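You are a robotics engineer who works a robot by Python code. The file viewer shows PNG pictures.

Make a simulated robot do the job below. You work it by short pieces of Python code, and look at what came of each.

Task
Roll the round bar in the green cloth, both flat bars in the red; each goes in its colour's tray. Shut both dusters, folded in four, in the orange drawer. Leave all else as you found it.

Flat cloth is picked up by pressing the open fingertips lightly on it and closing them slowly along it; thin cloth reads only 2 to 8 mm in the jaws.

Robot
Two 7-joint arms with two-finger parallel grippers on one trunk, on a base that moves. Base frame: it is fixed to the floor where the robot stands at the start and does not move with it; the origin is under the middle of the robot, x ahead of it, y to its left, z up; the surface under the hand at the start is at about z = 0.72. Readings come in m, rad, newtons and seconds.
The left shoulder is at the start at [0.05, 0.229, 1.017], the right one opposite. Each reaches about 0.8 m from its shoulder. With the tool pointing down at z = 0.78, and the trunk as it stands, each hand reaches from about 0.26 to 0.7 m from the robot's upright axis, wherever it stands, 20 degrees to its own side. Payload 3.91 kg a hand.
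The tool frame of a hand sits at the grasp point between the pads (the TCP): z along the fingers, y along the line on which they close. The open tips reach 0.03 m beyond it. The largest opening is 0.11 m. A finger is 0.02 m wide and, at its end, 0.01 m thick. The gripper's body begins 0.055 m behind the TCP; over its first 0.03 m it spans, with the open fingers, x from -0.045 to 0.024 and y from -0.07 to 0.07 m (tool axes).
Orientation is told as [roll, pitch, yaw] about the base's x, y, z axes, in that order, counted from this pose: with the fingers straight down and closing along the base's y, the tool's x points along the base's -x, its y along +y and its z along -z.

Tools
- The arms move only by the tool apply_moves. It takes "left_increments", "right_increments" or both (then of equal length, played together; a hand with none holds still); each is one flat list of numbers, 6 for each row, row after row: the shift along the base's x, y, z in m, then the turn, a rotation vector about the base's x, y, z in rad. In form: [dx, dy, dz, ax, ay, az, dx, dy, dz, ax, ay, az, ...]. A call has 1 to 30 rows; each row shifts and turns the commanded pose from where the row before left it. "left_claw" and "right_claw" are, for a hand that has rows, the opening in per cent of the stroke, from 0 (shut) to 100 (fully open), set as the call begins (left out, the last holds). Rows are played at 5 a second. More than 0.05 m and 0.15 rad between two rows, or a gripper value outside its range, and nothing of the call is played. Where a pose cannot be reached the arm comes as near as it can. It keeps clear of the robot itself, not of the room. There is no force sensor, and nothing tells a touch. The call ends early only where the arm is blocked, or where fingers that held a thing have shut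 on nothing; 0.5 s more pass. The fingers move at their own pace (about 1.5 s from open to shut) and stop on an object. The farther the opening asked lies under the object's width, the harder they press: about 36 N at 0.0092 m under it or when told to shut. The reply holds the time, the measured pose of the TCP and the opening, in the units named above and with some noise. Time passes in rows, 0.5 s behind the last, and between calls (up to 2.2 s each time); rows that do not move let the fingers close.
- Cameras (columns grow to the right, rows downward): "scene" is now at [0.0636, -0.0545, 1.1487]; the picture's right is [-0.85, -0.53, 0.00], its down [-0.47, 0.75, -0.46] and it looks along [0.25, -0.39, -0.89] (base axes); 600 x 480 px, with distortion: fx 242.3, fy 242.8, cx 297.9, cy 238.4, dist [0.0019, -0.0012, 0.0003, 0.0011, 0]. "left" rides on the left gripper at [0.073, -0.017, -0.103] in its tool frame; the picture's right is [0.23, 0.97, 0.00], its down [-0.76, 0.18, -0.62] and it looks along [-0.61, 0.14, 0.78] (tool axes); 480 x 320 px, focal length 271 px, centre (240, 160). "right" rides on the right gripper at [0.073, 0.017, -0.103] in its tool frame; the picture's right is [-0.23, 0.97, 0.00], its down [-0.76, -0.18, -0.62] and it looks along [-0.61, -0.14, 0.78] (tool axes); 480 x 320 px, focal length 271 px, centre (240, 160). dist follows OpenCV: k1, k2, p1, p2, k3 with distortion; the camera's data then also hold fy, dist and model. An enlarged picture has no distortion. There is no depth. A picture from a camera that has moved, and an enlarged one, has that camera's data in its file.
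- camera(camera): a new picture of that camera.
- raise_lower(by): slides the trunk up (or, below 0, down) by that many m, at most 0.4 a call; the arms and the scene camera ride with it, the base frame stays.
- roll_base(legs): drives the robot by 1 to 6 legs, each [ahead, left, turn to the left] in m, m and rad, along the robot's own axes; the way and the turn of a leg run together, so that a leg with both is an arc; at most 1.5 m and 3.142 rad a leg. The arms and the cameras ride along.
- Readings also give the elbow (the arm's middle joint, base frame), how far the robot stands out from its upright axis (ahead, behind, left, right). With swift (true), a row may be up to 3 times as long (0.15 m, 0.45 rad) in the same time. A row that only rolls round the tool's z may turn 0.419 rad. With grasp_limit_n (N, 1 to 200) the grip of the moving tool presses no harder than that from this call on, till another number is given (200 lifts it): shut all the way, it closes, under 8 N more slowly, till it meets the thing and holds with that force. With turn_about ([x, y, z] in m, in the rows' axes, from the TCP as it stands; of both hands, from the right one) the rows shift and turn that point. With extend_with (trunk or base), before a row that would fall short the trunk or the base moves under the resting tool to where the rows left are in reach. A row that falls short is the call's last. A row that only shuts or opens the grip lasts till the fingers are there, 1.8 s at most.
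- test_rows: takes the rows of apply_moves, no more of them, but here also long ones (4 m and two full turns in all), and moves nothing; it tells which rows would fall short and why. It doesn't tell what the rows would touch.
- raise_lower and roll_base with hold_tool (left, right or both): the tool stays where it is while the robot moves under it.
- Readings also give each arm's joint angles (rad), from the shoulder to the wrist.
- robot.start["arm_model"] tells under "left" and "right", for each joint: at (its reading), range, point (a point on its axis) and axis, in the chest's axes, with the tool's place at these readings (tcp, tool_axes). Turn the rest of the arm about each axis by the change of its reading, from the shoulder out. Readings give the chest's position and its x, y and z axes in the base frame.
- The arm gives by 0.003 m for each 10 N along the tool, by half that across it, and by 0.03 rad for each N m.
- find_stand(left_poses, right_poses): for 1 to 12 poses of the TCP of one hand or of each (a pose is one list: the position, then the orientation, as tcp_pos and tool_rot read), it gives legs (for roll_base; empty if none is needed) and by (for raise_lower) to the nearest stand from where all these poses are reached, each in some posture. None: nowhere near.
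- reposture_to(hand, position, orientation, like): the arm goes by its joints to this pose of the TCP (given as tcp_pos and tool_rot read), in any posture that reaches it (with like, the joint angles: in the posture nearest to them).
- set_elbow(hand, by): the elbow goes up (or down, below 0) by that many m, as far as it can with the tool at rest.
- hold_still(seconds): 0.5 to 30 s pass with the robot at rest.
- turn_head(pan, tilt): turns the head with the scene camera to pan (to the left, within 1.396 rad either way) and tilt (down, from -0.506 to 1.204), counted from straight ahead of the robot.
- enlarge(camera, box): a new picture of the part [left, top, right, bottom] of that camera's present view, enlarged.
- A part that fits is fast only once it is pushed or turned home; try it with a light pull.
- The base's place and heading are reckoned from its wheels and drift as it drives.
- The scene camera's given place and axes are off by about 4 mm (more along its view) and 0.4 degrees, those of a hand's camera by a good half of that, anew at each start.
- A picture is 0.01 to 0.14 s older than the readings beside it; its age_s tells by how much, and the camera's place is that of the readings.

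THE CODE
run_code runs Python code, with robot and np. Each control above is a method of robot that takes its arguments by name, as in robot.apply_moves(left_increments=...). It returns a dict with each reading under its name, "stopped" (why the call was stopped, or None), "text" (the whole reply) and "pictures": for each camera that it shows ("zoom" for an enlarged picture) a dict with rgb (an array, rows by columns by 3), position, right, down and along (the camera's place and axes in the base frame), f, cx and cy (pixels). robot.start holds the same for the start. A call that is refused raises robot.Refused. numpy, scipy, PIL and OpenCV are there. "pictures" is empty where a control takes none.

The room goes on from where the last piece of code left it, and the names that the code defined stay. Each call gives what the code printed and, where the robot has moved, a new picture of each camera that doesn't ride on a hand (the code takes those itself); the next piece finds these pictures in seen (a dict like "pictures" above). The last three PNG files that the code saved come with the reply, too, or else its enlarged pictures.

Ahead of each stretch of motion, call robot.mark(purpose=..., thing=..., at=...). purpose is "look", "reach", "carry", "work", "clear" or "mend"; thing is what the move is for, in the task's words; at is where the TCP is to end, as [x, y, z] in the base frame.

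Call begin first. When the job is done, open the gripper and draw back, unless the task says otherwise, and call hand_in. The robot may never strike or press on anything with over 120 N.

Request:
begin()

```text
The code runs in /workdir/runs/start0.
t: 0.0
left_tcp_pos: [0.4174, -0.009, 0.8103]
left_tool_rot: [0.002, 0.007, 0.004]
left_gripper_width: 0.1099
left_joint angles: [1.384, 0.232, -1.408, 1.669, 1.407, -1.709, 1.414]
left_elbow: [0.3511, 0.2809, 0.9629]
right_tcp_pos: [0.3201, -0.3607, 0.8237]
right_tool_rot: [-0.005, -0.002, -0.003]
right_gripper_width: 0.1099
right_joint angles: [0.407, 1.503, -0.386, 2.248, -1.611, 1.628, -2.436]
right_elbow: [0.078, -0.5381, 0.9979]
trunk travel left (down, up): [-0.237, 0.266]
robot x, y, heading: [-0.0029, -0.002, 0.003]
stands out: [0.46, 0.3, 0.34, 0.6]
chest position: [-0.0001, 0.0001, 1.0166]
chest axes: [[1.0, 0.0, 0.0], [0.0, 1.0, 0.0], [0.0, 0.0, 1.0]]
head pan, tilt: [-1.009, 1.091]
at 0 s; pictures: scene
```

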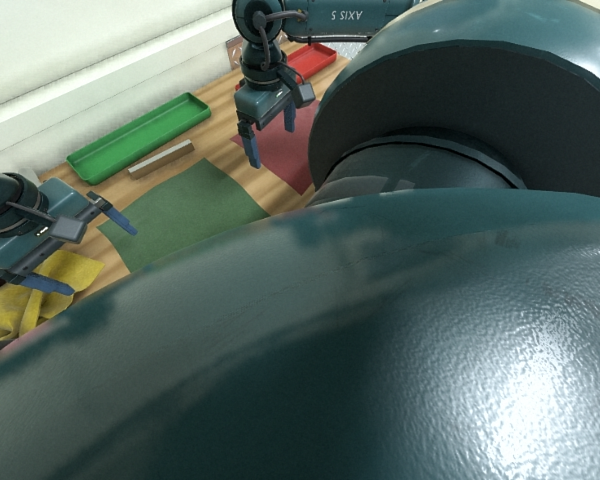

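```python
print(robot.start.keys())
print(robot.start['arm_model'])
from PIL import Image
def save(p,name,scale=1):
    im=Image.fromarray(p['rgb'])
    if scale!=1: im=im.resize((int(im.width*scale),int(im.height*scale)),Image.LANCZOS)
    im.save(name)
robot.mark(purpose="look",thing="table",at=[0.4174,-0.009,0.8103])
r=robot.turn_head(pan=0.0,tilt=0.8)
print(r['text'])
print(r['pictures'].keys())
```

```text
dict_keys(['stopped', 'text', 't', 'left_tcp_pos', 'left_tool_rot', 'left_gripper_width', 'left_joint angles', 'left_elbow', 'right_tcp_pos', 'right_tool_rot', 'right_gripper_width', 'right_joint angles', 'right_elbow', 'trunk travel left (down, up)', 'robot x, y, heading', 'stands out', 'chest position', 'chest axes', 'head pan, tilt', 'pictures', 'arm_model'])
{'left': {'at': [1.38457, 0.23265, -1.40796, 1.66836, 1.40691, -1.7085, 1.41407], 'range': [[-1.15192, 2.96706], [-0.40143, 2.56563], [-2.56563, 2.56563], [0.03491, 2.51327], [-2.86234, 2.86234], [-2.00713, 2.00713], [-3.00197, 3.00197]], 'point': [[0.05, 0.1646, 0.0], [0.05, 0.229, 0.0], [0.1389, 0.2504, -0.0168], [0.3515, 0.2813, -0.0535], [0.3863, 0.1901, -0.044], [0.4188, -0.0094, -0.0166], [0.4184, -0.0093, -0.0716]], 'axis': [[0.0, -1.0, 0.0], [0.1851, 0.0, 0.9827], [-0.9562, -0.2306, 0.1802], [-0.146, -0.1577, -0.9766], [-0.1592, 0.9781, -0.1342], [-0.9871, -0.1599, 0.0062], [0.0067, -0.0021, 1.0]], 'slides': [False, False, False, False, False, False, False], 'tcp': [0.4175, -0.009, -0.2066], 'tool_axes': [[-1.0, -0.0039, 0.0067], [-0.0039, 1.0, 0.0022], [-0.0067, 0.0021, -1.0]]}, 'right': {'at': [0.40579, 1.50343, -0.38589, 2.24798, -1.61111, 1.62787, -2.43578], 'range': [[-1.15192, 2.96706], [-0.40143, 2.56563], [-2.56563, 2.56563], [0.03491, 2.51327], [-2.86234, 2.86234], [-2.00713, 2.00713], [-3.00197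, 3.00197]], 'point': [[0.05, -0.1646, 0.0], [0.05, -0.229, 0.0], [0.0525, -0.3218, -0.0058], [0.0782, -0.5378, -0.0188], [0.1643, -0.4911, -0.0142], [0.3198, -0.3595, -0.003], [0.3199, -0.3598, -0.058]], 'axis': [[0.0, -1.0, 0.0], [-0.9188, 0.0, -0.3948], [0.0266, -0.9977, -0.0619], [-0.019, -0.0624, 0.9979], [0.7622, 0.645, 0.0549], [-0.6457, 0.7636, -0.005], [0.0016, -0.0052, -1.0]], 'slides': [False, False, False, False, False, False, False], 'tcp': [0.3201, -0.3605, -0.193], 'tool_axes': [[-1.0, 0.0038, -0.0016], [0.0038, 1.0, -0.0052], [0.0016, -0.0052, -1.0]]}}
t: 1.7
left_tcp_pos: [0.4174, -0.009, 0.8103]
left_tool_rot: [0.002, 0.007, 0.004]
left_gripper_width: 0.1099
left_joint angles: [1.384, 0.232, -1.408, 1.669, 1.407, -1.709, 1.414]
left_elbow: [0.3511, 0.2809, 0.9629]
right_tcp_pos: [0.3201, -0.3607, 0.8237]
right_tool_rot: [-0.005, -0.002, -0.003]
right_gripper_width: 0.1099
right_joint angles: [0.405, 1.503, -0.386, 2.248, -1.611, 1.628, -2.436]
right_elbow: [0.078, -0.5381, 0.9979]
trunk travel left (down, up): [-0.237, 0.266]
robot x, y, heading: [-0.0029, -0.002, 0.003]
stands out: [0.46, 0.3, 0.34, 0.6]
chest position: [-0.0001, 0.0001, 1.0166]
chest axes: [[1.0, 0.0, 0.0], [0.0, 1.0, 0.0], [0.0, 0.0, 1.0]]
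head pan, tilt: [0.0, 0.799]
dict_keys([])
at 2 s; pictures: scene
```

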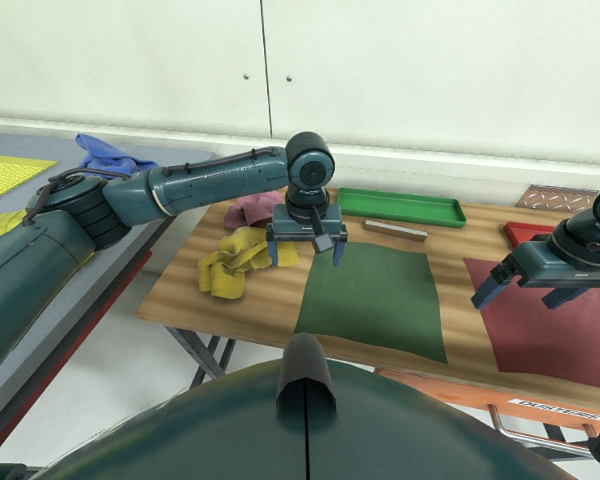

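```python
P0=seen['scene']
print({k:v for k,v in P0.items() if k!='rgb'})
z=robot.enlarge(camera='scene',box=[140,160,380,352])
save(z['pictures']['zoom'],'a.png')
print({k:v for k,v in z['pictures']['zoom'].items() if k!='rgb'}, z['pictures']['zoom']['rgb'].shape)
z=robot.enlarge(camera='scene',box=[300,160,600,400])
save(z['pictures']['zoom'],'b.png')
r=robot.turn_head(pan=-0.6,tilt=0.75)
```

```text
{'position': array([ 0.1108, -0.    ,  1.1701]), 'right': array([-1.e-04, -1.e+00,  0.e+00]), 'down': array([-7.171e-01,  1.000e-04, -6.969e-01]), 'along': array([ 6.969e-01, -1.000e-04, -7.171e-01]), 'f': 242.3, 'cx': 297.9, 'cy': 238.4, 'fy': 242.8, 'dist': array([ 0.0019, -0.0012,  0.0003,  0.0011,  0.    ]), 'model': 'radial', 'age_s': 0.017}
{'position': array([ 0.1108, -0.    ,  1.1701]), 'right': array([-1.e-04, -1.e+00,  0.e+00]), 'down': array([-7.171e-01,  1.000e-04, -6.969e-01]), 'along': array([ 6.969e-01, -1.000e-04, -7.171e-01]), 'f': 605.2, 'cx': 395.1, 'cy': 195.5, 'age_s': 0.017} (479, 600, 3)
at 3 s; pictures: scene, a.png, b.png
```

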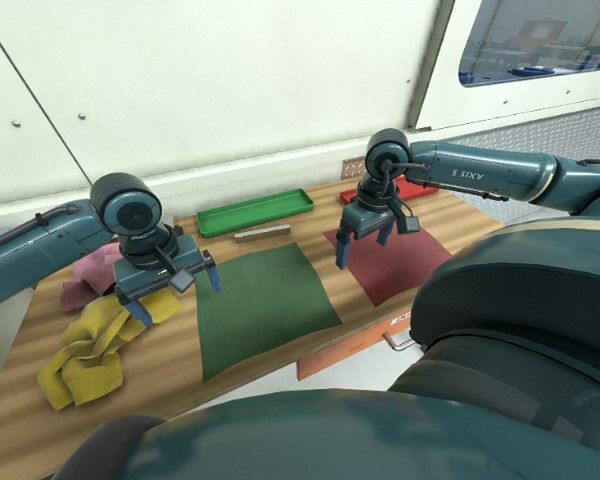

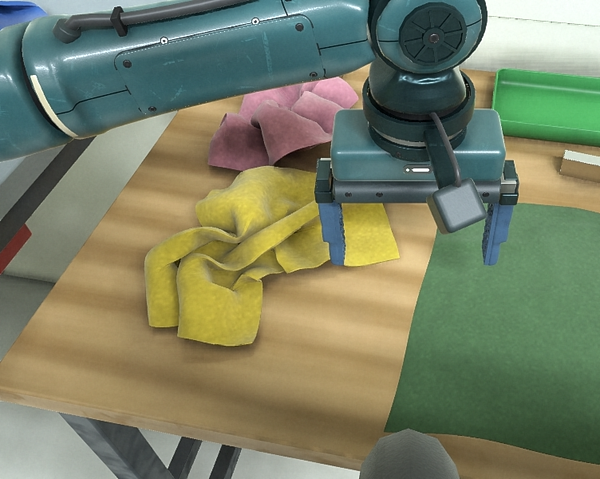

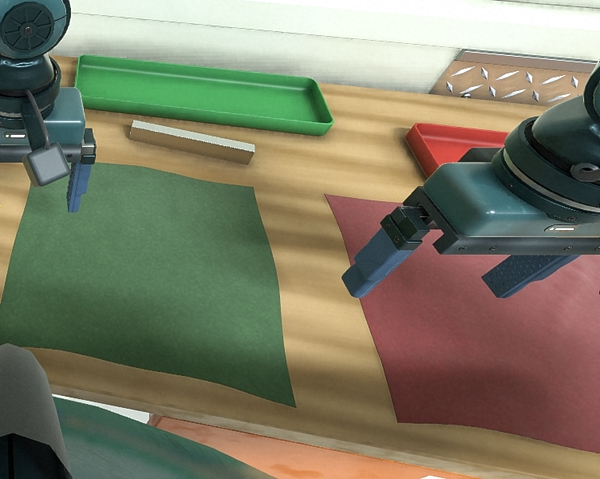

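```python
P1=seen['scene']
z=robot.enlarge(camera='scene',box=[180,160,330,280])
save(z['pictures']['zoom'],'a.png')
z=robot.enlarge(camera='scene',box=[310,140,520,340])
save(z['pictures']['zoom'],'b.png')
L=robot.camera(camera='left')['pictures']['left']
R=robot.camera(camera='right')['pictures']['right']
im=np.concatenate([L['rgb'],R['rgb']],0)
Image.fromarray(im).resize((960,1280),Image.LANCZOS).save('c.png')
```

```text
at 3 s; pictures: a.png, b.png, c.png
```

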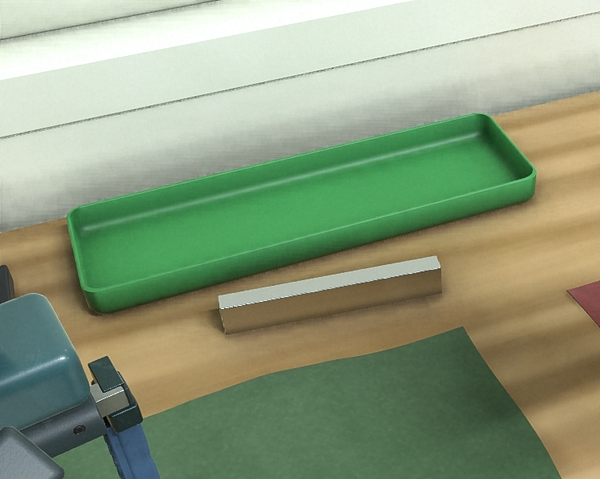

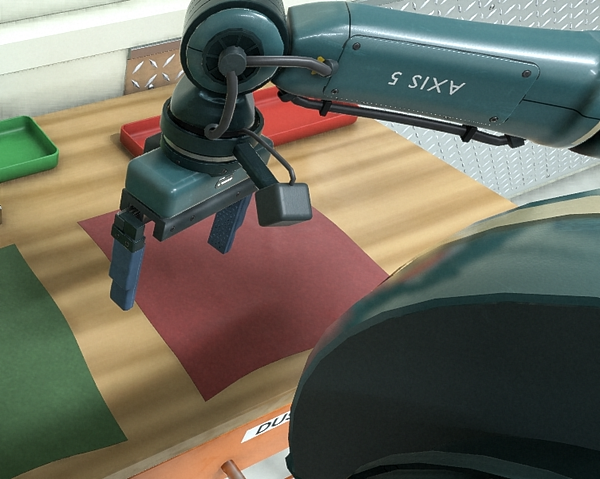

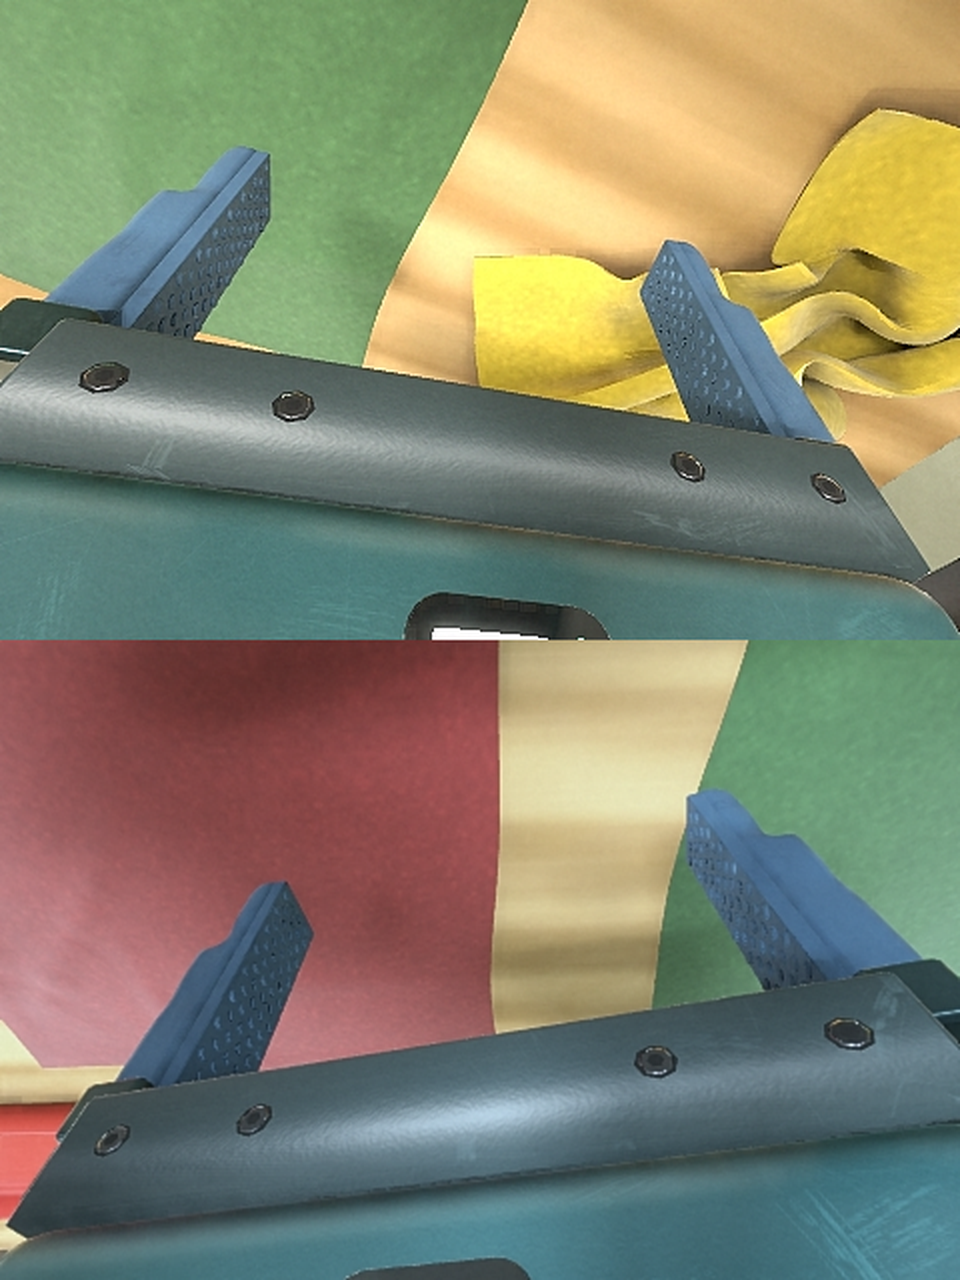

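```python
r=robot.turn_head(pan=0.8,tilt=0.6)
P2=robot.camera(camera='scene')['pictures']['scene']
save(P2,'a.png',1.6)
z=robot.enlarge(camera='scene',box=[100,120,400,360])
save(z['pictures']['zoom'],'b.png')
z=robot.enlarge(camera='scene',box=[300,150,600,390])
save(z['pictures']['zoom'],'c.png')
```

```text
at 5 s; pictures: scene, a.png, b.png, c.png
```

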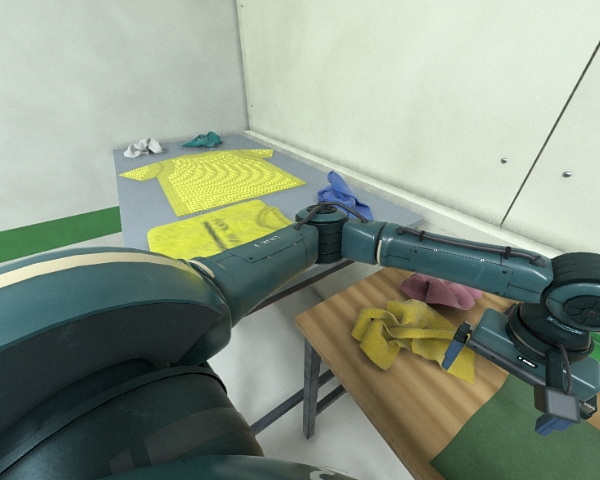

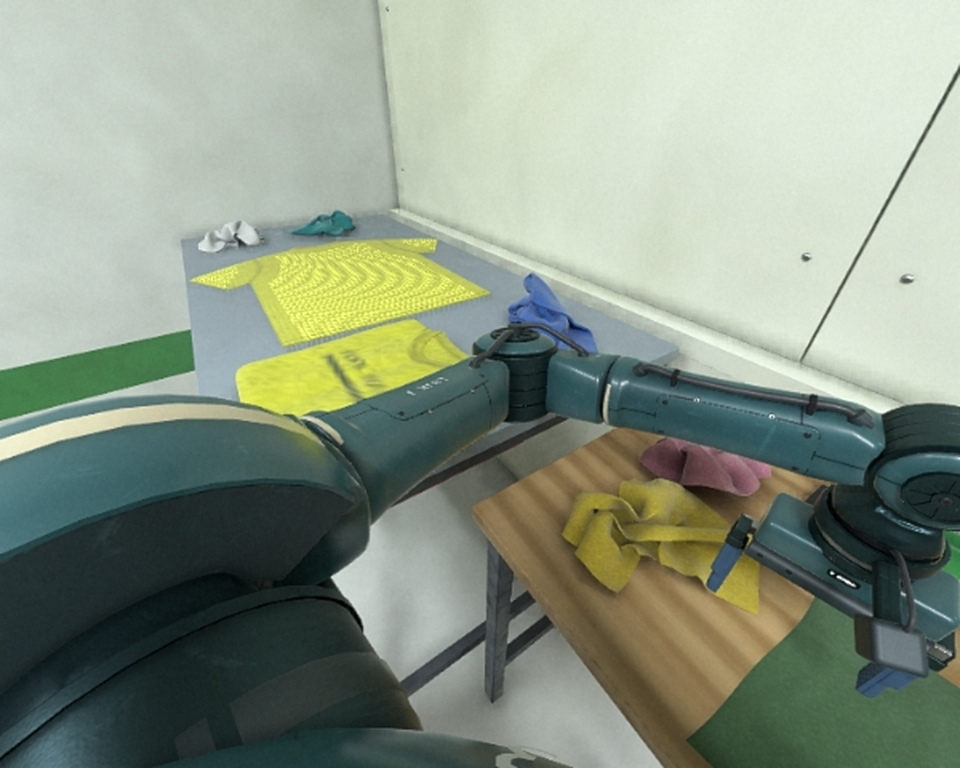

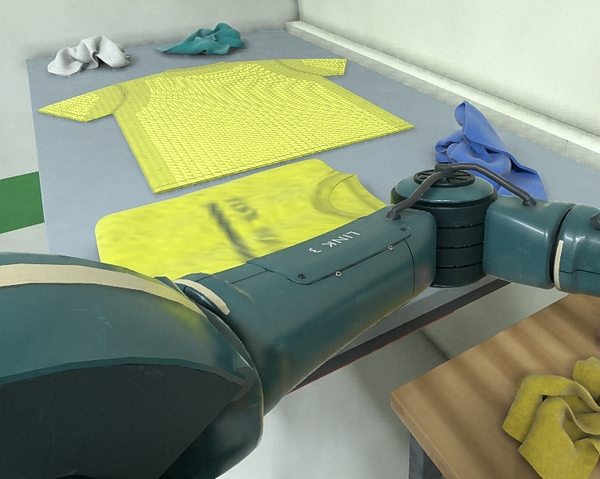

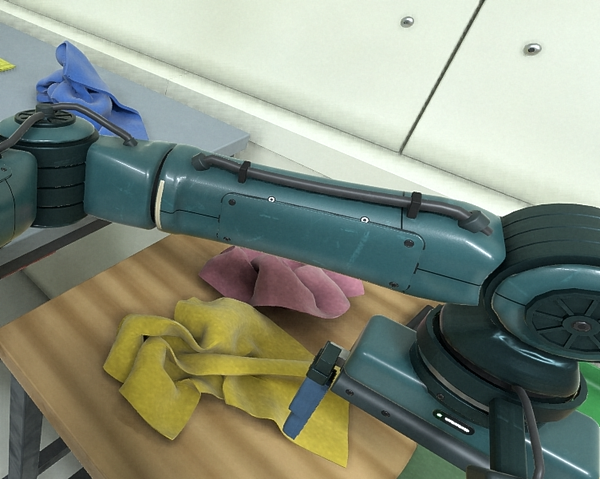

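```python
r=robot.turn_head(pan=-1.1,tilt=0.45)
P3=robot.camera(camera='scene')['pictures']['scene']
save(P3,'a.png',1.6)
r=robot.turn_head(pan=-0.25,tilt=0.9)
P4=robot.camera(camera='scene')['pictures']['scene']
save(P4,'b.png',1.6)
z=robot.enlarge(camera='scene',box=[280,240,560,464])
save(z['pictures']['zoom'],'c.png')
```

```text
at 9 s; pictures: scene, a.png, b.png, c.png
```

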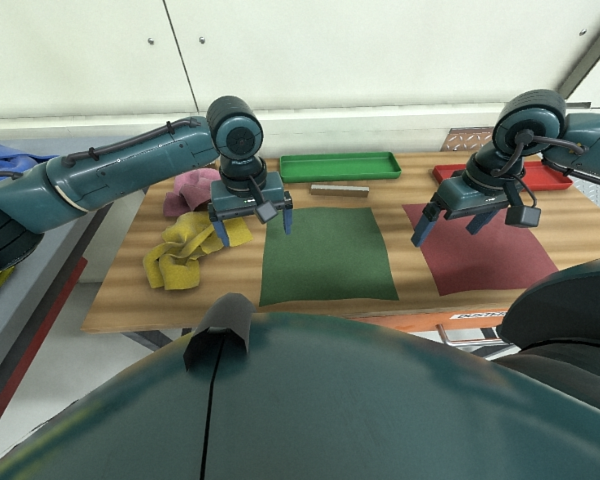

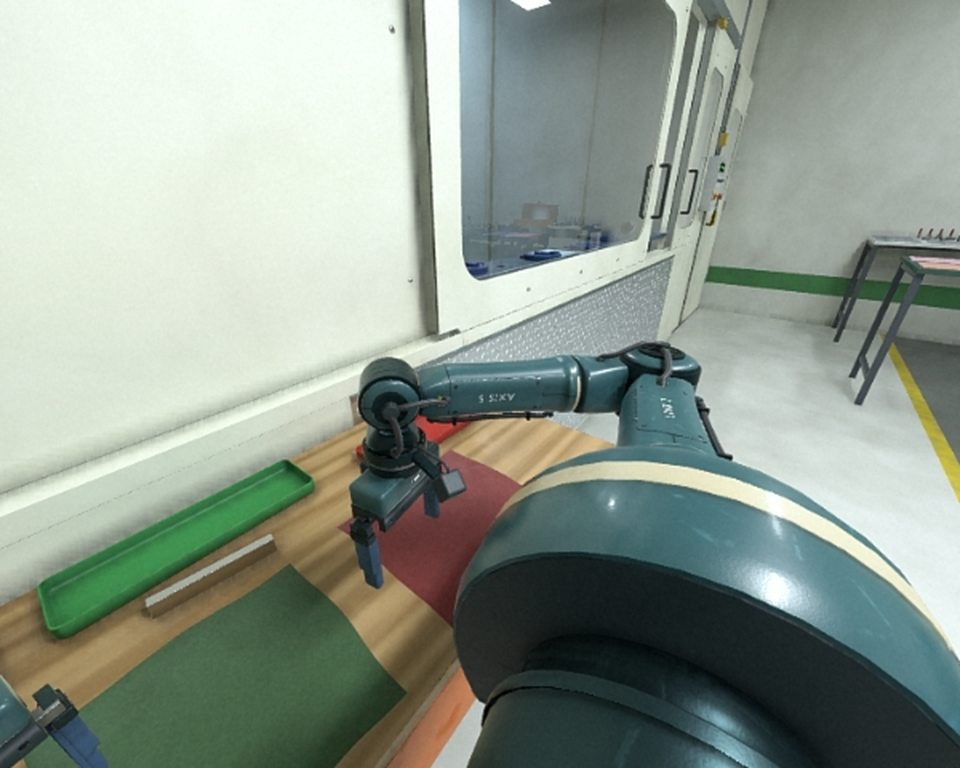

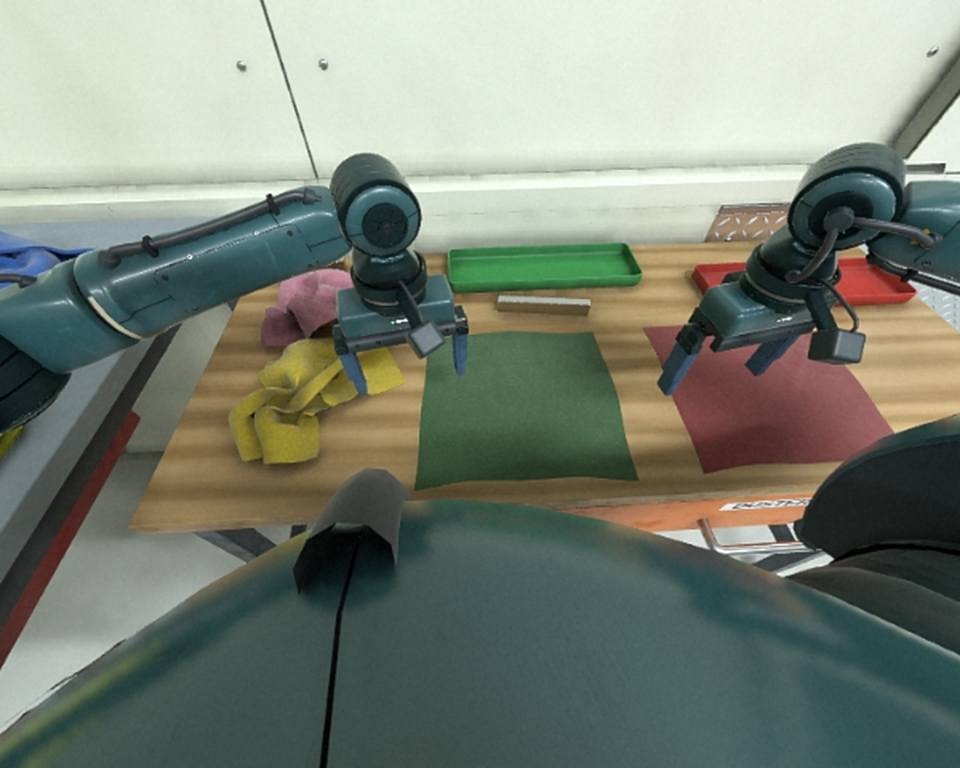

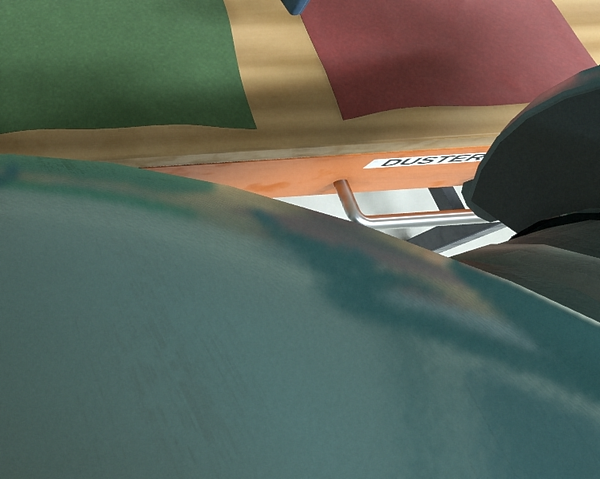

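```python
import cv2
from scipy.spatial.transform import Rotation as Rot
def ray(p,u,v):
    fy=p.get('fy',p['f'])
    x=(u-p['cx'])/p['f']; y=(v-p['cy'])/fy
    if 'dist' in p:
        K=np.array([[p['f'],0,p['cx']],[0,fy,p['cy']],[0,0,1]])
        x,y=cv2.undistortPoints(np.array([[[u,v]]],float),K,np.array(p['dist']))[0,0]
    d=x*np.array(p['right'])+y*np.array(p['down'])+np.array(p['along'])
    return np.array(p['position']),d/np.linalg.norm(d)
def bp(p,u,v,z=0.72):
    o,d=ray(p,u,v); return o+d*(z-o[2])/d[2]
def proj(p,X):
    X=np.asarray(X,float); D=X-np.array(p['position'])
    zz=D@np.array(p['along']); x=D@np.array(p['right'])/zz; y=D@np.array(p['down'])/zz
    if 'dist' in p:
        k1,k2,p1,p2,k3=p['dist']; r2=x*x+y*y
        s=1+k1*r2+k2*r2**2+k3*r2**3
        x,y=x*s+2*p1*x*y+p2*(r2+2*x*x), y*s+p1*(r2+2*y*y)+2*p2*x*y
    u=p['f']*x+p['cx']; v=p.get('fy',p['f'])*y+p['cy']
    u=np.where(zz>0,u,-1e4); v=np.where(zz>0,v,-1e4)
    return np.stack([u,v],-1)
def tri(obs):
    A=np.zeros((3,3));b=np.zeros(3)
    for p,u,v in obs:
        o,d=ray(p,u,v); M=np.eye(3)-np.outer(d,d); A+=M;b+=M@o
    X=np.linalg.solve(A,b)
    return X,[float(np.linalg.norm(np.cross(X-ray(p,u,v)[0],ray(p,u,v)[1]))) for p,u,v in obs]
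def ortho(p,xr,yr,z=0.72,res=0.001,grid=0.05,fr=None):
    xs=np.arange(xr[1],xr[0],-res); ys=np.arange(yr[1],yr[0],-res)
    X,Y=np.meshgrid(xs,ys,indexing='ij')
    P=np.stack([X,Y,np.full_like(X,z)],-1)
    if fr is not None: P=fr(P)
    uv=proj(p,P).astype(np.float32)
    im=cv2.remap(p['rgb'],uv[...,0],uv[...,1],cv2.INTER_CUBIC)
    if grid:
        ov=im.copy()
        for g in np.arange(np.ceil(xr[0]/grid)*grid,xr[1],grid):
            r=int(round((xr[1]-g)/res)); cv2.line(ov,(0,r),(im.shape[1],r),(255,255,255),1)
        for g in np.arange(np.ceil(yr[0]/grid)*grid,yr[1],grid):
            c=int(round((yr[1]-g)/res)); cv2.line(ov,(c,0),(c,im.shape[0]),(255,255,255),1)
        im=cv2.addWeighted(im,0.72,ov,0.28,0)
        for g in np.arange(np.ceil(xr[0]/grid)*grid,xr[1],grid):
            r=int(round((xr[1]-g)/res)); cv2.putText(im,'%.2f'%g,(2,r+4),cv2.FONT_HERSHEY_SIMPLEX,0.38,(0,0,255),1)
        for g in np.arange(np.ceil(yr[0]/grid)*grid,yr[1],grid):
            c=int(round((yr[1]-g)/res)); cv2.putText(im,'%.2f'%g,(c-16,10),cv2.FONT_HERSHEY_SIMPLEX,0.35,(0,0,255),1)
    return im
Image.fromarray(ortho(P4,(0.0,0.8),(-0.9,0.45),res=0.00125,grid=0.1)).save('a.png')
Image.fromarray(ortho(P1,(0.0,0.8),(-0.9,0.45),res=0.00125,grid=0.1)).save('b.png')
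for uv in [(81,331),(300,322),(600,310),(260,305),(398,299),(371,208),(268,208),(439,296),(402,205)]:
    print(uv,bp(P4,*uv).round(3))
```

```text
(81, 331) [0.334 0.323 0.72 ]
(300, 322) [ 0.253 -0.061  0.72 ]
(600, 310) [ 0.136 -0.613  0.72 ]
(260, 305) [0.303 0.005 0.72 ]
(398, 299) [ 0.249 -0.256  0.72 ]
(371, 208) [ 0.493 -0.312  0.72 ]
(268, 208) [ 0.558 -0.055  0.72 ]
(439, 296) [ 0.235 -0.337  0.72 ]
(402, 205) [ 0.483 -0.395  0.72 ]
at 9 s; pictures: a.png, b.png
```

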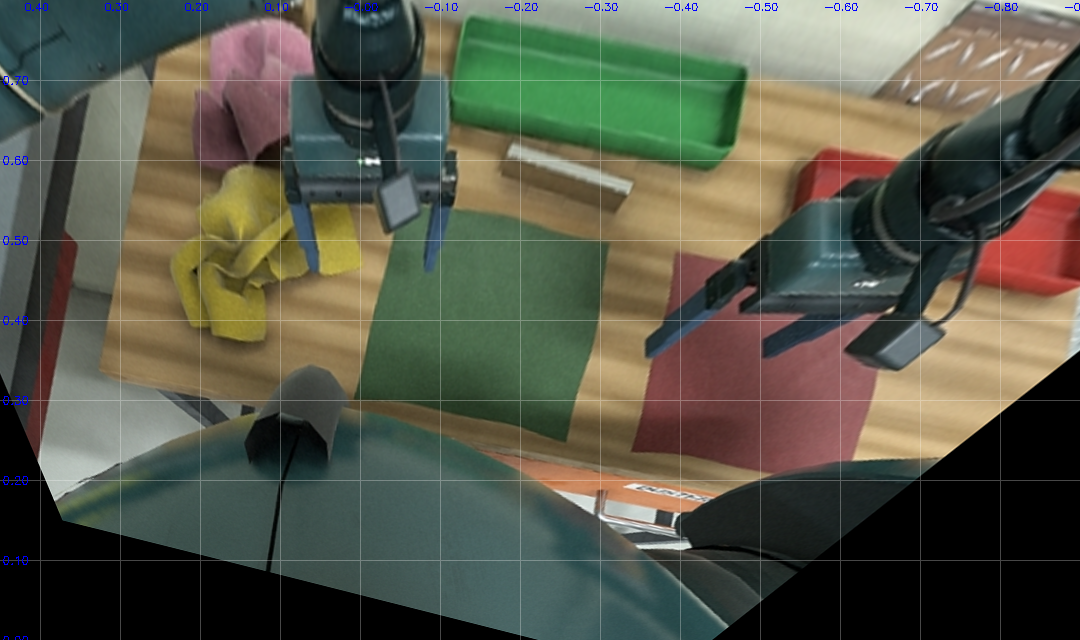

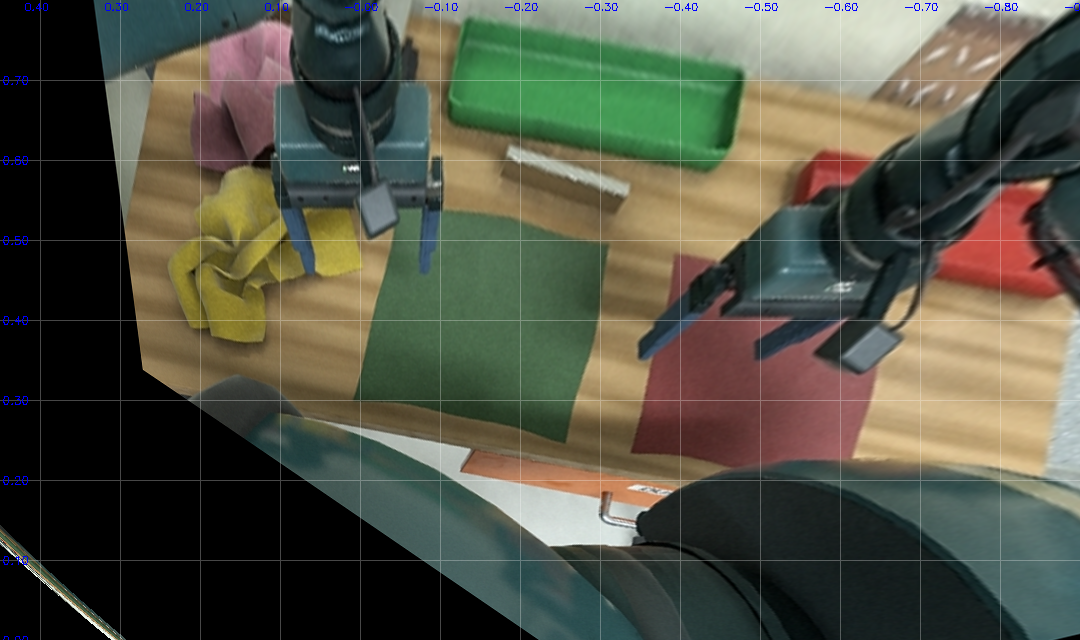

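```python
def crop(p,box,s=6):
    l,t,r,b=box
    return Image.fromarray(p['rgb'][t:b,l:r]).resize(((r-l)*s,(b-t)*s),Image.BICUBIC)
z=robot.enlarge(camera='scene',box=[170,130,310,242])
save(z['pictures']['zoom'],'a.png',1.5)
crop(P1,(120,190,230,290),7).save('b.png')
crop(P2,(470,270,600,370),7).save('c.png')
```

```text
at 9 s; pictures: a.png, b.png, c.png
```

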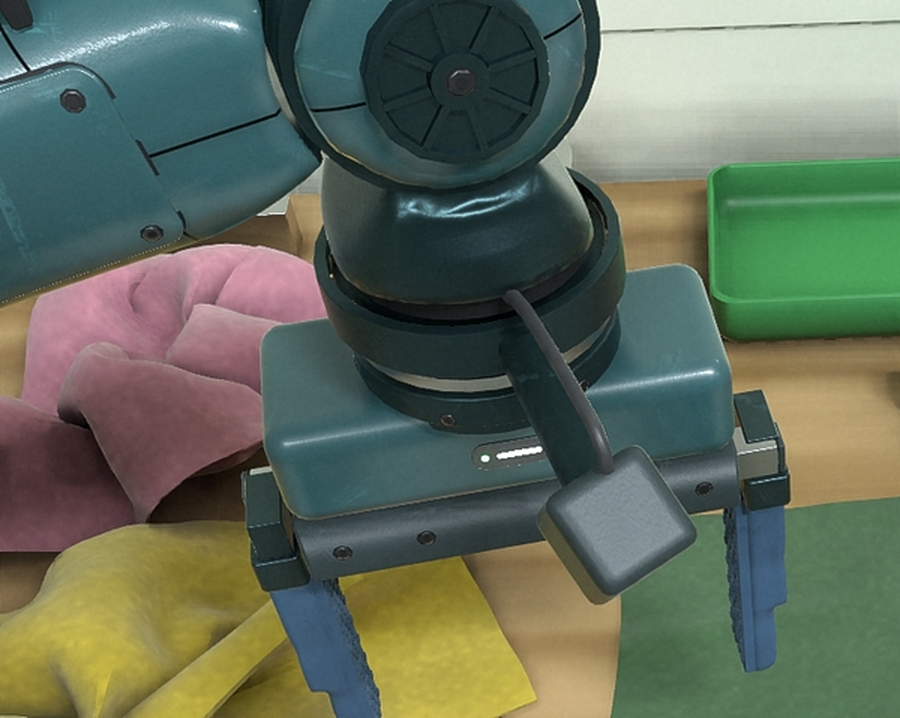

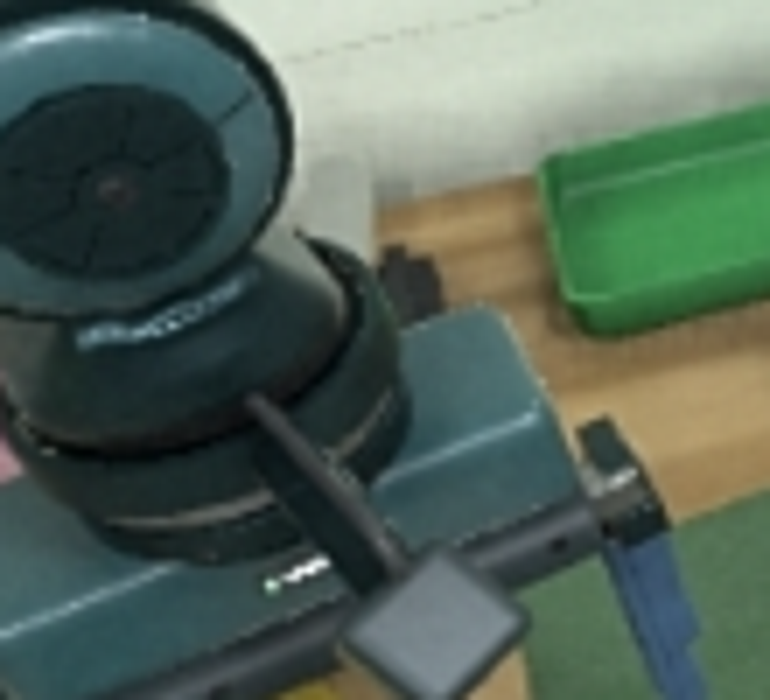

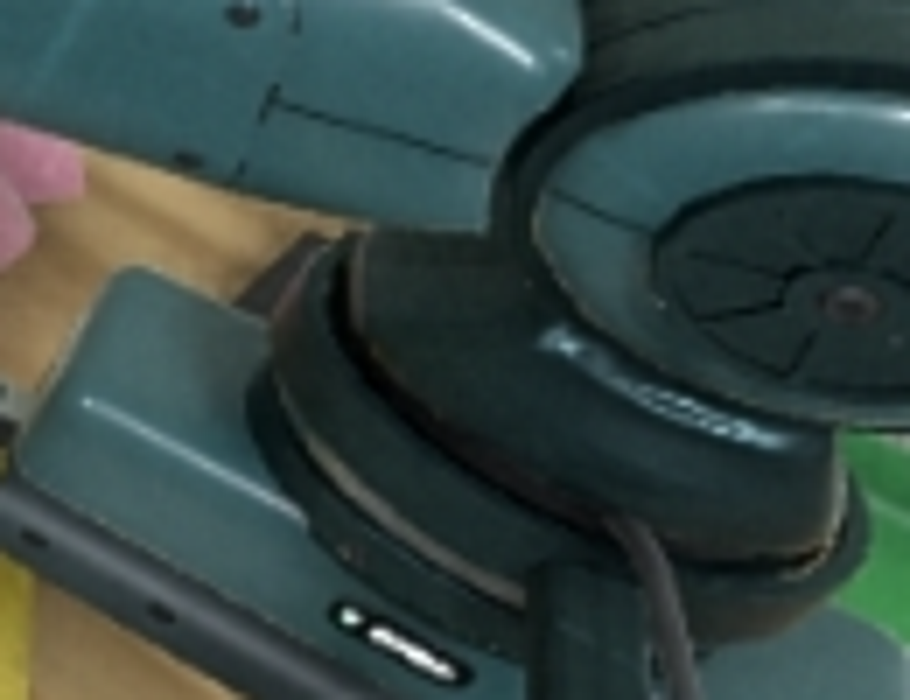

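```python
crop(P0,(60,110,240,260),5).save('a.png')
crop(P2,(330,170,470,270),6).save('b.png')
```

```text
at 9 s; pictures: a.png, b.png
```

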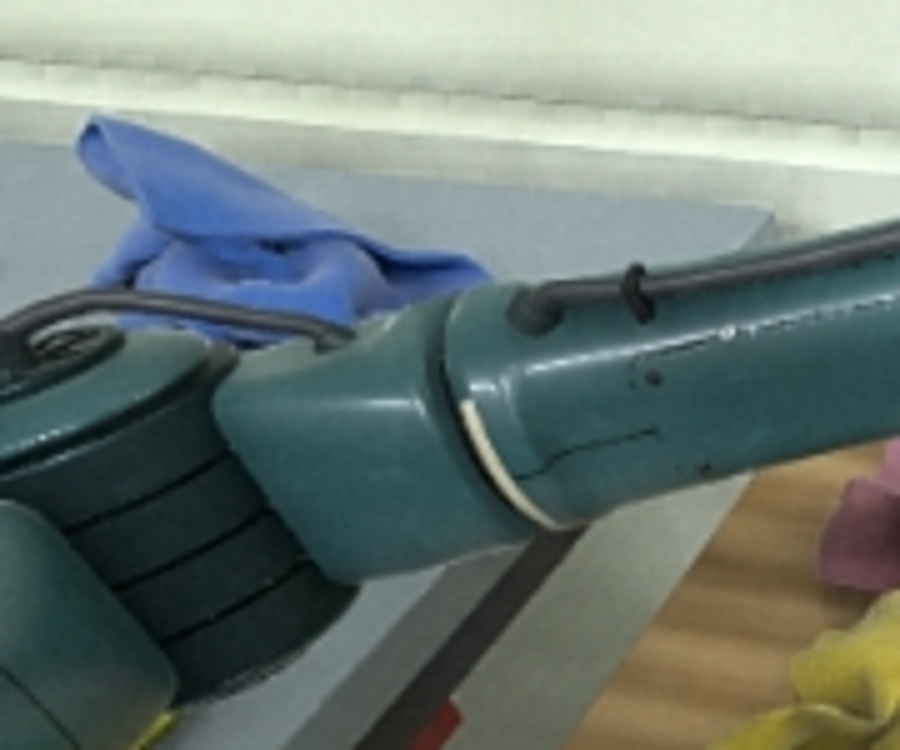

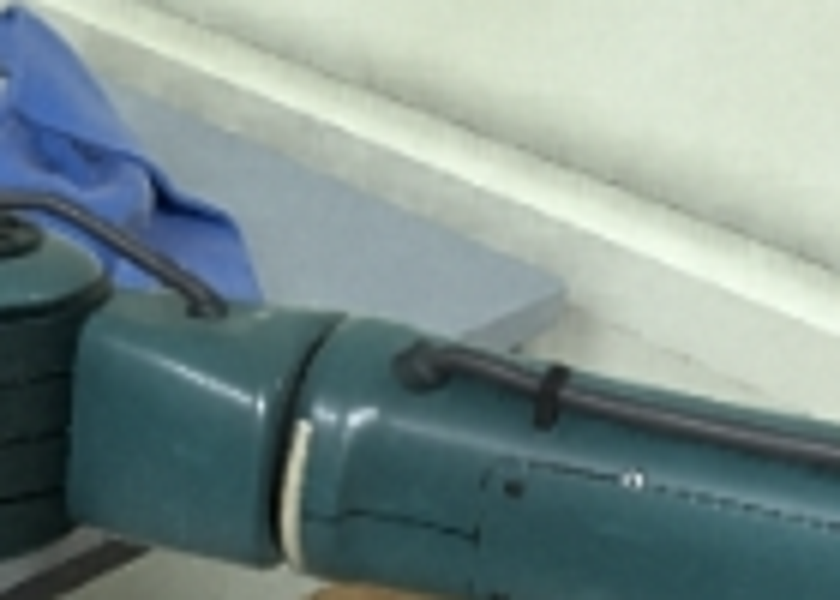

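```python
print(P2['position'],P0['position'],P4['position'],P1['position'])
print(tri([(P0,60+770/5-.5,110+212/5-.5),(P2,330+566/6-.5,170+280/6-.5)]))
print(tri([(P0,134,315),(P2,294.5,317),(P4,81,331)]))
for zz in (0.72,0.78,0.85):
    print(zz,bp(P0,213.5,152,zz).round(3),bp(P0,116,260,zz).round(3),bp(P0,0,365,zz).round(3))
```

```text
[0.0918 0.064  1.1873] [ 0.1108 -0.      1.1701] [ 0.1032 -0.0188  1.162 ] [ 0.0984 -0.0474  1.1743]
(array([0.84157603, 0.2670503 , 0.81289349]), [0.0020563257852363936, 0.002056325785236458])
(array([0.34510736, 0.33742836, 0.70316411]), [0.00024685001528420864, 0.0021634335328934154, 0.0024055927079851473])
0.72 [1.025 0.335 0.72 ] [0.477 0.434 0.72 ] [0.245 0.514 0.72 ]
0.78 [0.903 0.29  0.78 ] [0.428 0.377 0.78 ] [0.227 0.446 0.78 ]
0.85 [0.761 0.238 0.85 ] [0.371 0.309 0.85 ] [0.206 0.366 0.85 ]
at 9 s; pictures: none, as the robot has not moved
```

```python
R0=np.diag([-1.,1.,-1.])
def RM(rpy): return Rot.from_euler('xyz',rpy).as_matrix()@R0
def RPY(M): return Rot.from_matrix(M@R0).as_euler('xyz')
S={'r':r}
CMD={}
def sync(r=None,hands=('left','right')):
    r=r or S['r']
    for h in hands: CMD[h]=(np.array(r[h+'_tcp_pos'],float),RM(r[h+'_tool_rot']))
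sync()
def show(r=None):
    r=r or S['r']
    print('t',r['t'],'stopped',r['stopped'])
    for h in ('left','right'):
        print(h,np.round(r[h+'_tcp_pos'],4),np.round(r[h+'_tool_rot'],3),'w',r[h+'_gripper_width'],'elb',np.round(r[h+'_elbow'],3),'err',np.round((np.array(r[h+'_tcp_pos'])-CMD[h][0])*1000,1),'q',np.round(r[h+'_joint angles'],2))
    print('base',r['robot x, y, heading'],'chest',r['chest position'])
from scipy.interpolate import PchipInterpolator
def path(h,wps,n=None,step=0.04,astep=0.13,start=None,smooth=True,ease=True):
    """wps: list of (pos,R or None). returns list of poses (n of them) on a smooth path"""
    p0,M0=start or CMD[h]
    Ps=[np.array(p0,float)];Ms=[M0]
    for w in wps:
        p,M=w
        Ps.append(Ps[-1] if p is None else np.array(p,float)); Ms.append(Ms[-1] if M is None else M)
    ang=[Rot.from_matrix(Ms[i+1]@Ms[i].T).magnitude() for i in range(len(wps))]
    d=[max(np.linalg.norm(Ps[i+1]-Ps[i])/step,ang[i]/astep,1e-3) for i in range(len(wps))]
    s=np.concatenate([[0],np.cumsum(d)])
    from scipy.spatial.transform import Slerp
    sl=Slerp(s,Rot.from_matrix(np.array(Ms)))
    if smooth and len(wps)>1: f=PchipInterpolator(s,np.array(Ps))
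    else: f=lambda t: np.stack([np.interp(t,s,np.array(Ps)[:,k]) for k in range(3)],-1)
    N=n or max(1,int(np.ceil(s[-1]*(1.12 if ease else 1))))
    while True:
        t=np.linspace(0,1,N+1)
        if ease and N>3: t=t-0.12*np.sin(2*np.pi*t)/(2*np.pi)*2.5
        t=np.clip(t*s[-1],0,s[-1])
        PP=f(t); MM=sl(t).as_matrix()
        ok=np.linalg.norm(np.diff(PP,axis=0),axis=1).max()<0.0495 and max(Rot.from_matrix(MM[i+1]@MM[i].T).magnitude() for i in range(N))<0.148
        if ok or n: break
        N+=1
    return [(PP[i],MM[i]) for i in range(1,N+1)]
def rows(h,poses,start=None):
    p,M=start or CMD[h]; out=[]
    for q,N in poses:
        out+=list(map(float,q-p))+list(map(float,Rot.from_matrix(N@M.T).as_rotvec())); p,M=q,N
    return out
def play(left=None,right=None,lc=None,rc=None,quiet=False,**kw):
    n=max(len(left or []),len(right or []))
    seq={}
    for h,ps in (('left',left),('right',right)):
        if ps is not None:
            ps=list(ps)
            if len(ps)==0: ps=[CMD[h]]
            seq[h]=ps+[ps[-1]]*(n-len(ps))
    n=max(n,1)
    for i in range(0,n,30):
        a=dict(kw)
        for h,c in (('left',lc),('right',rc)):
            if h in seq:
                a[h+'_increments']=rows(h,seq[h][i:i+30])
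                if c is not None and i==0: a[h+'_claw']=float(c)
        r=robot.apply_moves(**a); S['r']=r
        for h in seq: CMD[h]=seq[h][i:i+30][-1]
        if r['stopped']:
            print('STOPPED',r['stopped']); print(r['text'][:600]); sync(r,list(seq)); break
    if not quiet: show()
    return r
def both(lw,rw,**kw):
    n=max(len(path('left',lw,**kw)),len(path('right',rw,**kw)))
    return path('left',lw,n=n,**kw),path('right',rw,n=n,**kw)
def test(left=None,right=None):
    a={}
    if left: a['left_increments']=rows('left',left)
    if right: a['right_increments']=rows('right',right)
    t=robot.test_rows(**a); return t['text']
lp,rp=both([((0.36,0.24,0.95),RM([0,0,0]))],[((0.22,-0.47,0.98),RM([0,0,-0.16]))])
print(test(lp,rp))
```

```text
every row is in reach
at 9 s; pictures: scene
```

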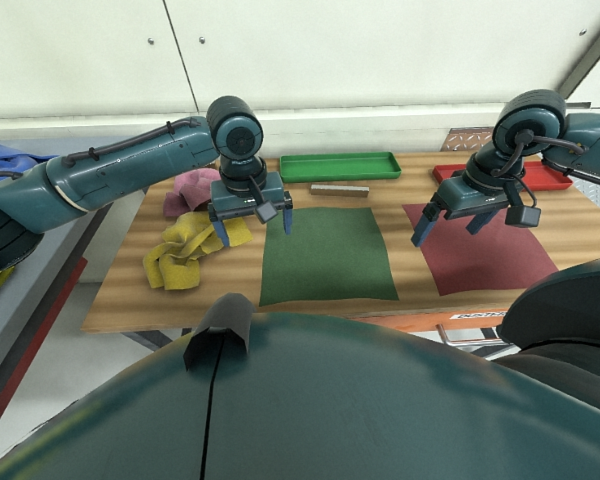

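```python
robot.mark(purpose="look",thing="round bar and flat bars",at=[0.36,0.24,0.95])
play(lp,rp)
def cam(c='scene'): return robot.camera(camera=c)['pictures'][c]
def zoom(box,c='scene'): return robot.enlarge(camera=c,box=list(box))['pictures']['zoom']
P5=cam()
Z1=zoom([140,120,300,248]); save(Z1,'a.png',1.5)
Z2=zoom([390,130,600,298]); save(Z2,'b.png',1.5)
```

```text
t 11.1 stopped None
left [0.3603 0.2403 0.9494] [-0.002  0.002  0.003] w 0.1099 elb [0.217 0.489 1.05 ] err [ 0.3  0.3 -0.6] q [ 1.74  1.05 -1.33  2.12  1.86 -1.85  1.12]
right [ 0.2201 -0.4699  0.9805] [ 0.003 -0.001 -0.16 ] w 0.1099 elb [-0.081 -0.477  1.151] err [0.1 0.1 0.5] q [ 0.86  2.26 -0.65  2.12 -1.04  1.6  -2.9 ]
base [-0.0029, -0.002, 0.003] chest [0.0001, 0.0001, 1.0167]
at 11 s; pictures: scene, a.png, b.png
```

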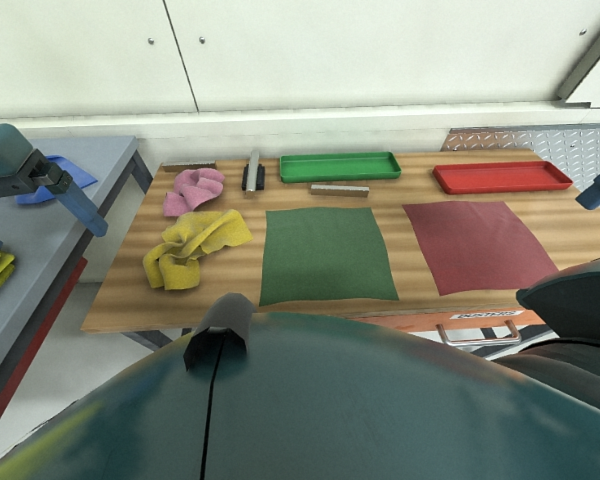

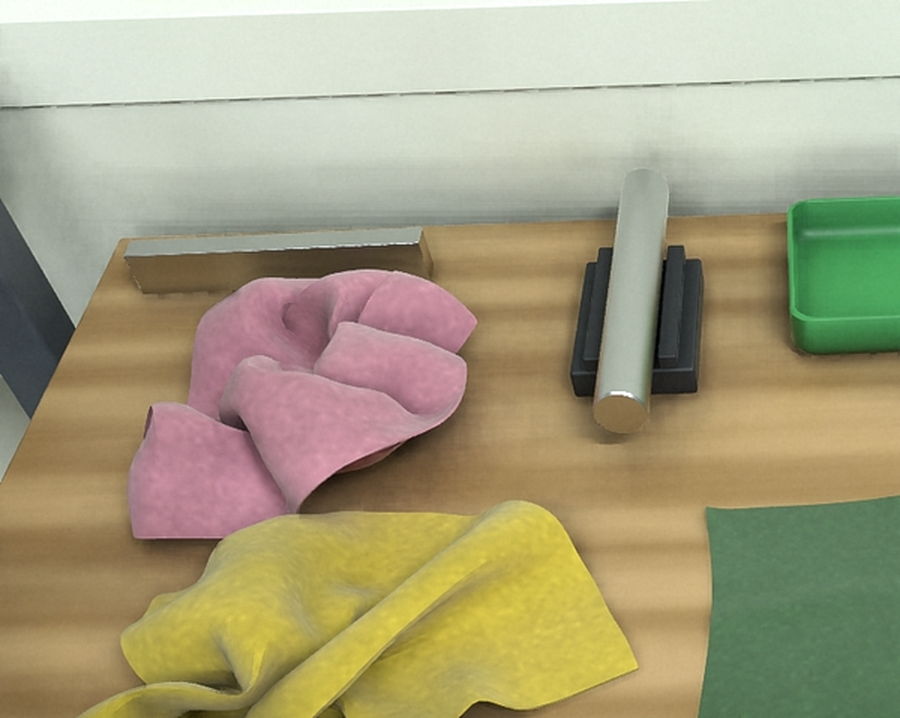

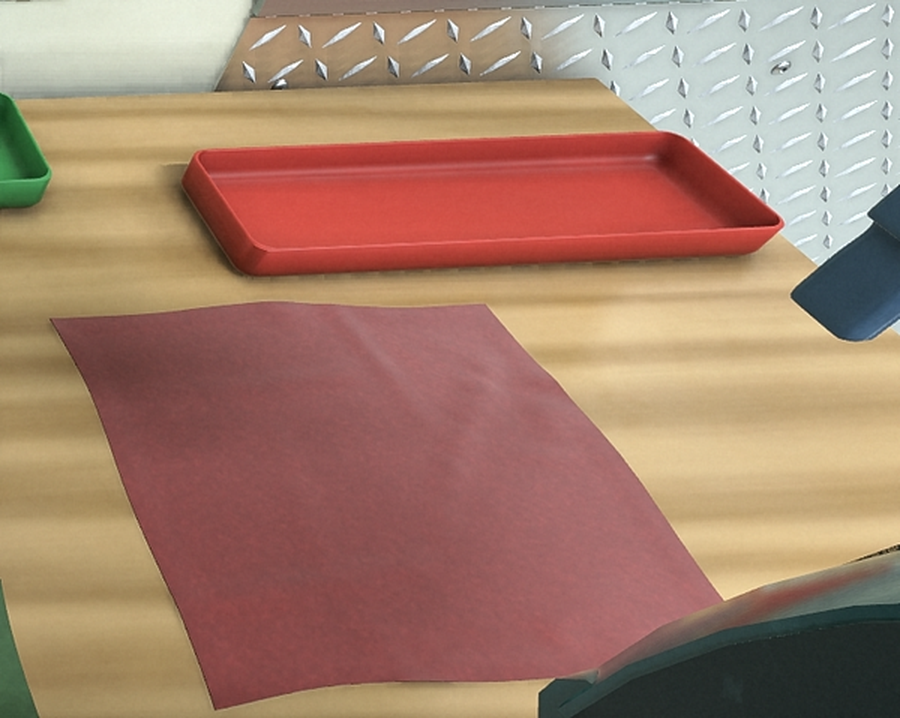

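```python
def zp(Z,u,v,s=1.5): return (Z,(u+.5)/s-.5,(v+.5)/s-.5)
print(tri([(L,237,128),zp(Z1,637,667)]))
L2=cam('left');R2=cam('right')
im=np.concatenate([L2['rgb'],R2['rgb']],0)
Image.fromarray(im).resize((960,1280),Image.LANCZOS).save('a.png')
Z3=zoom([225,140,285,200]); save(Z3,'b.png',1.5)
Z4=zoom([290,165,390,225]); save(Z4,'c.png',1.5)
```

```text
(array([ 0.44743539, -0.00391871,  0.74356387]), [0.000628747984704036, 0.0006287479847040412])
at 11 s; pictures: a.png, b.png, c.png
```

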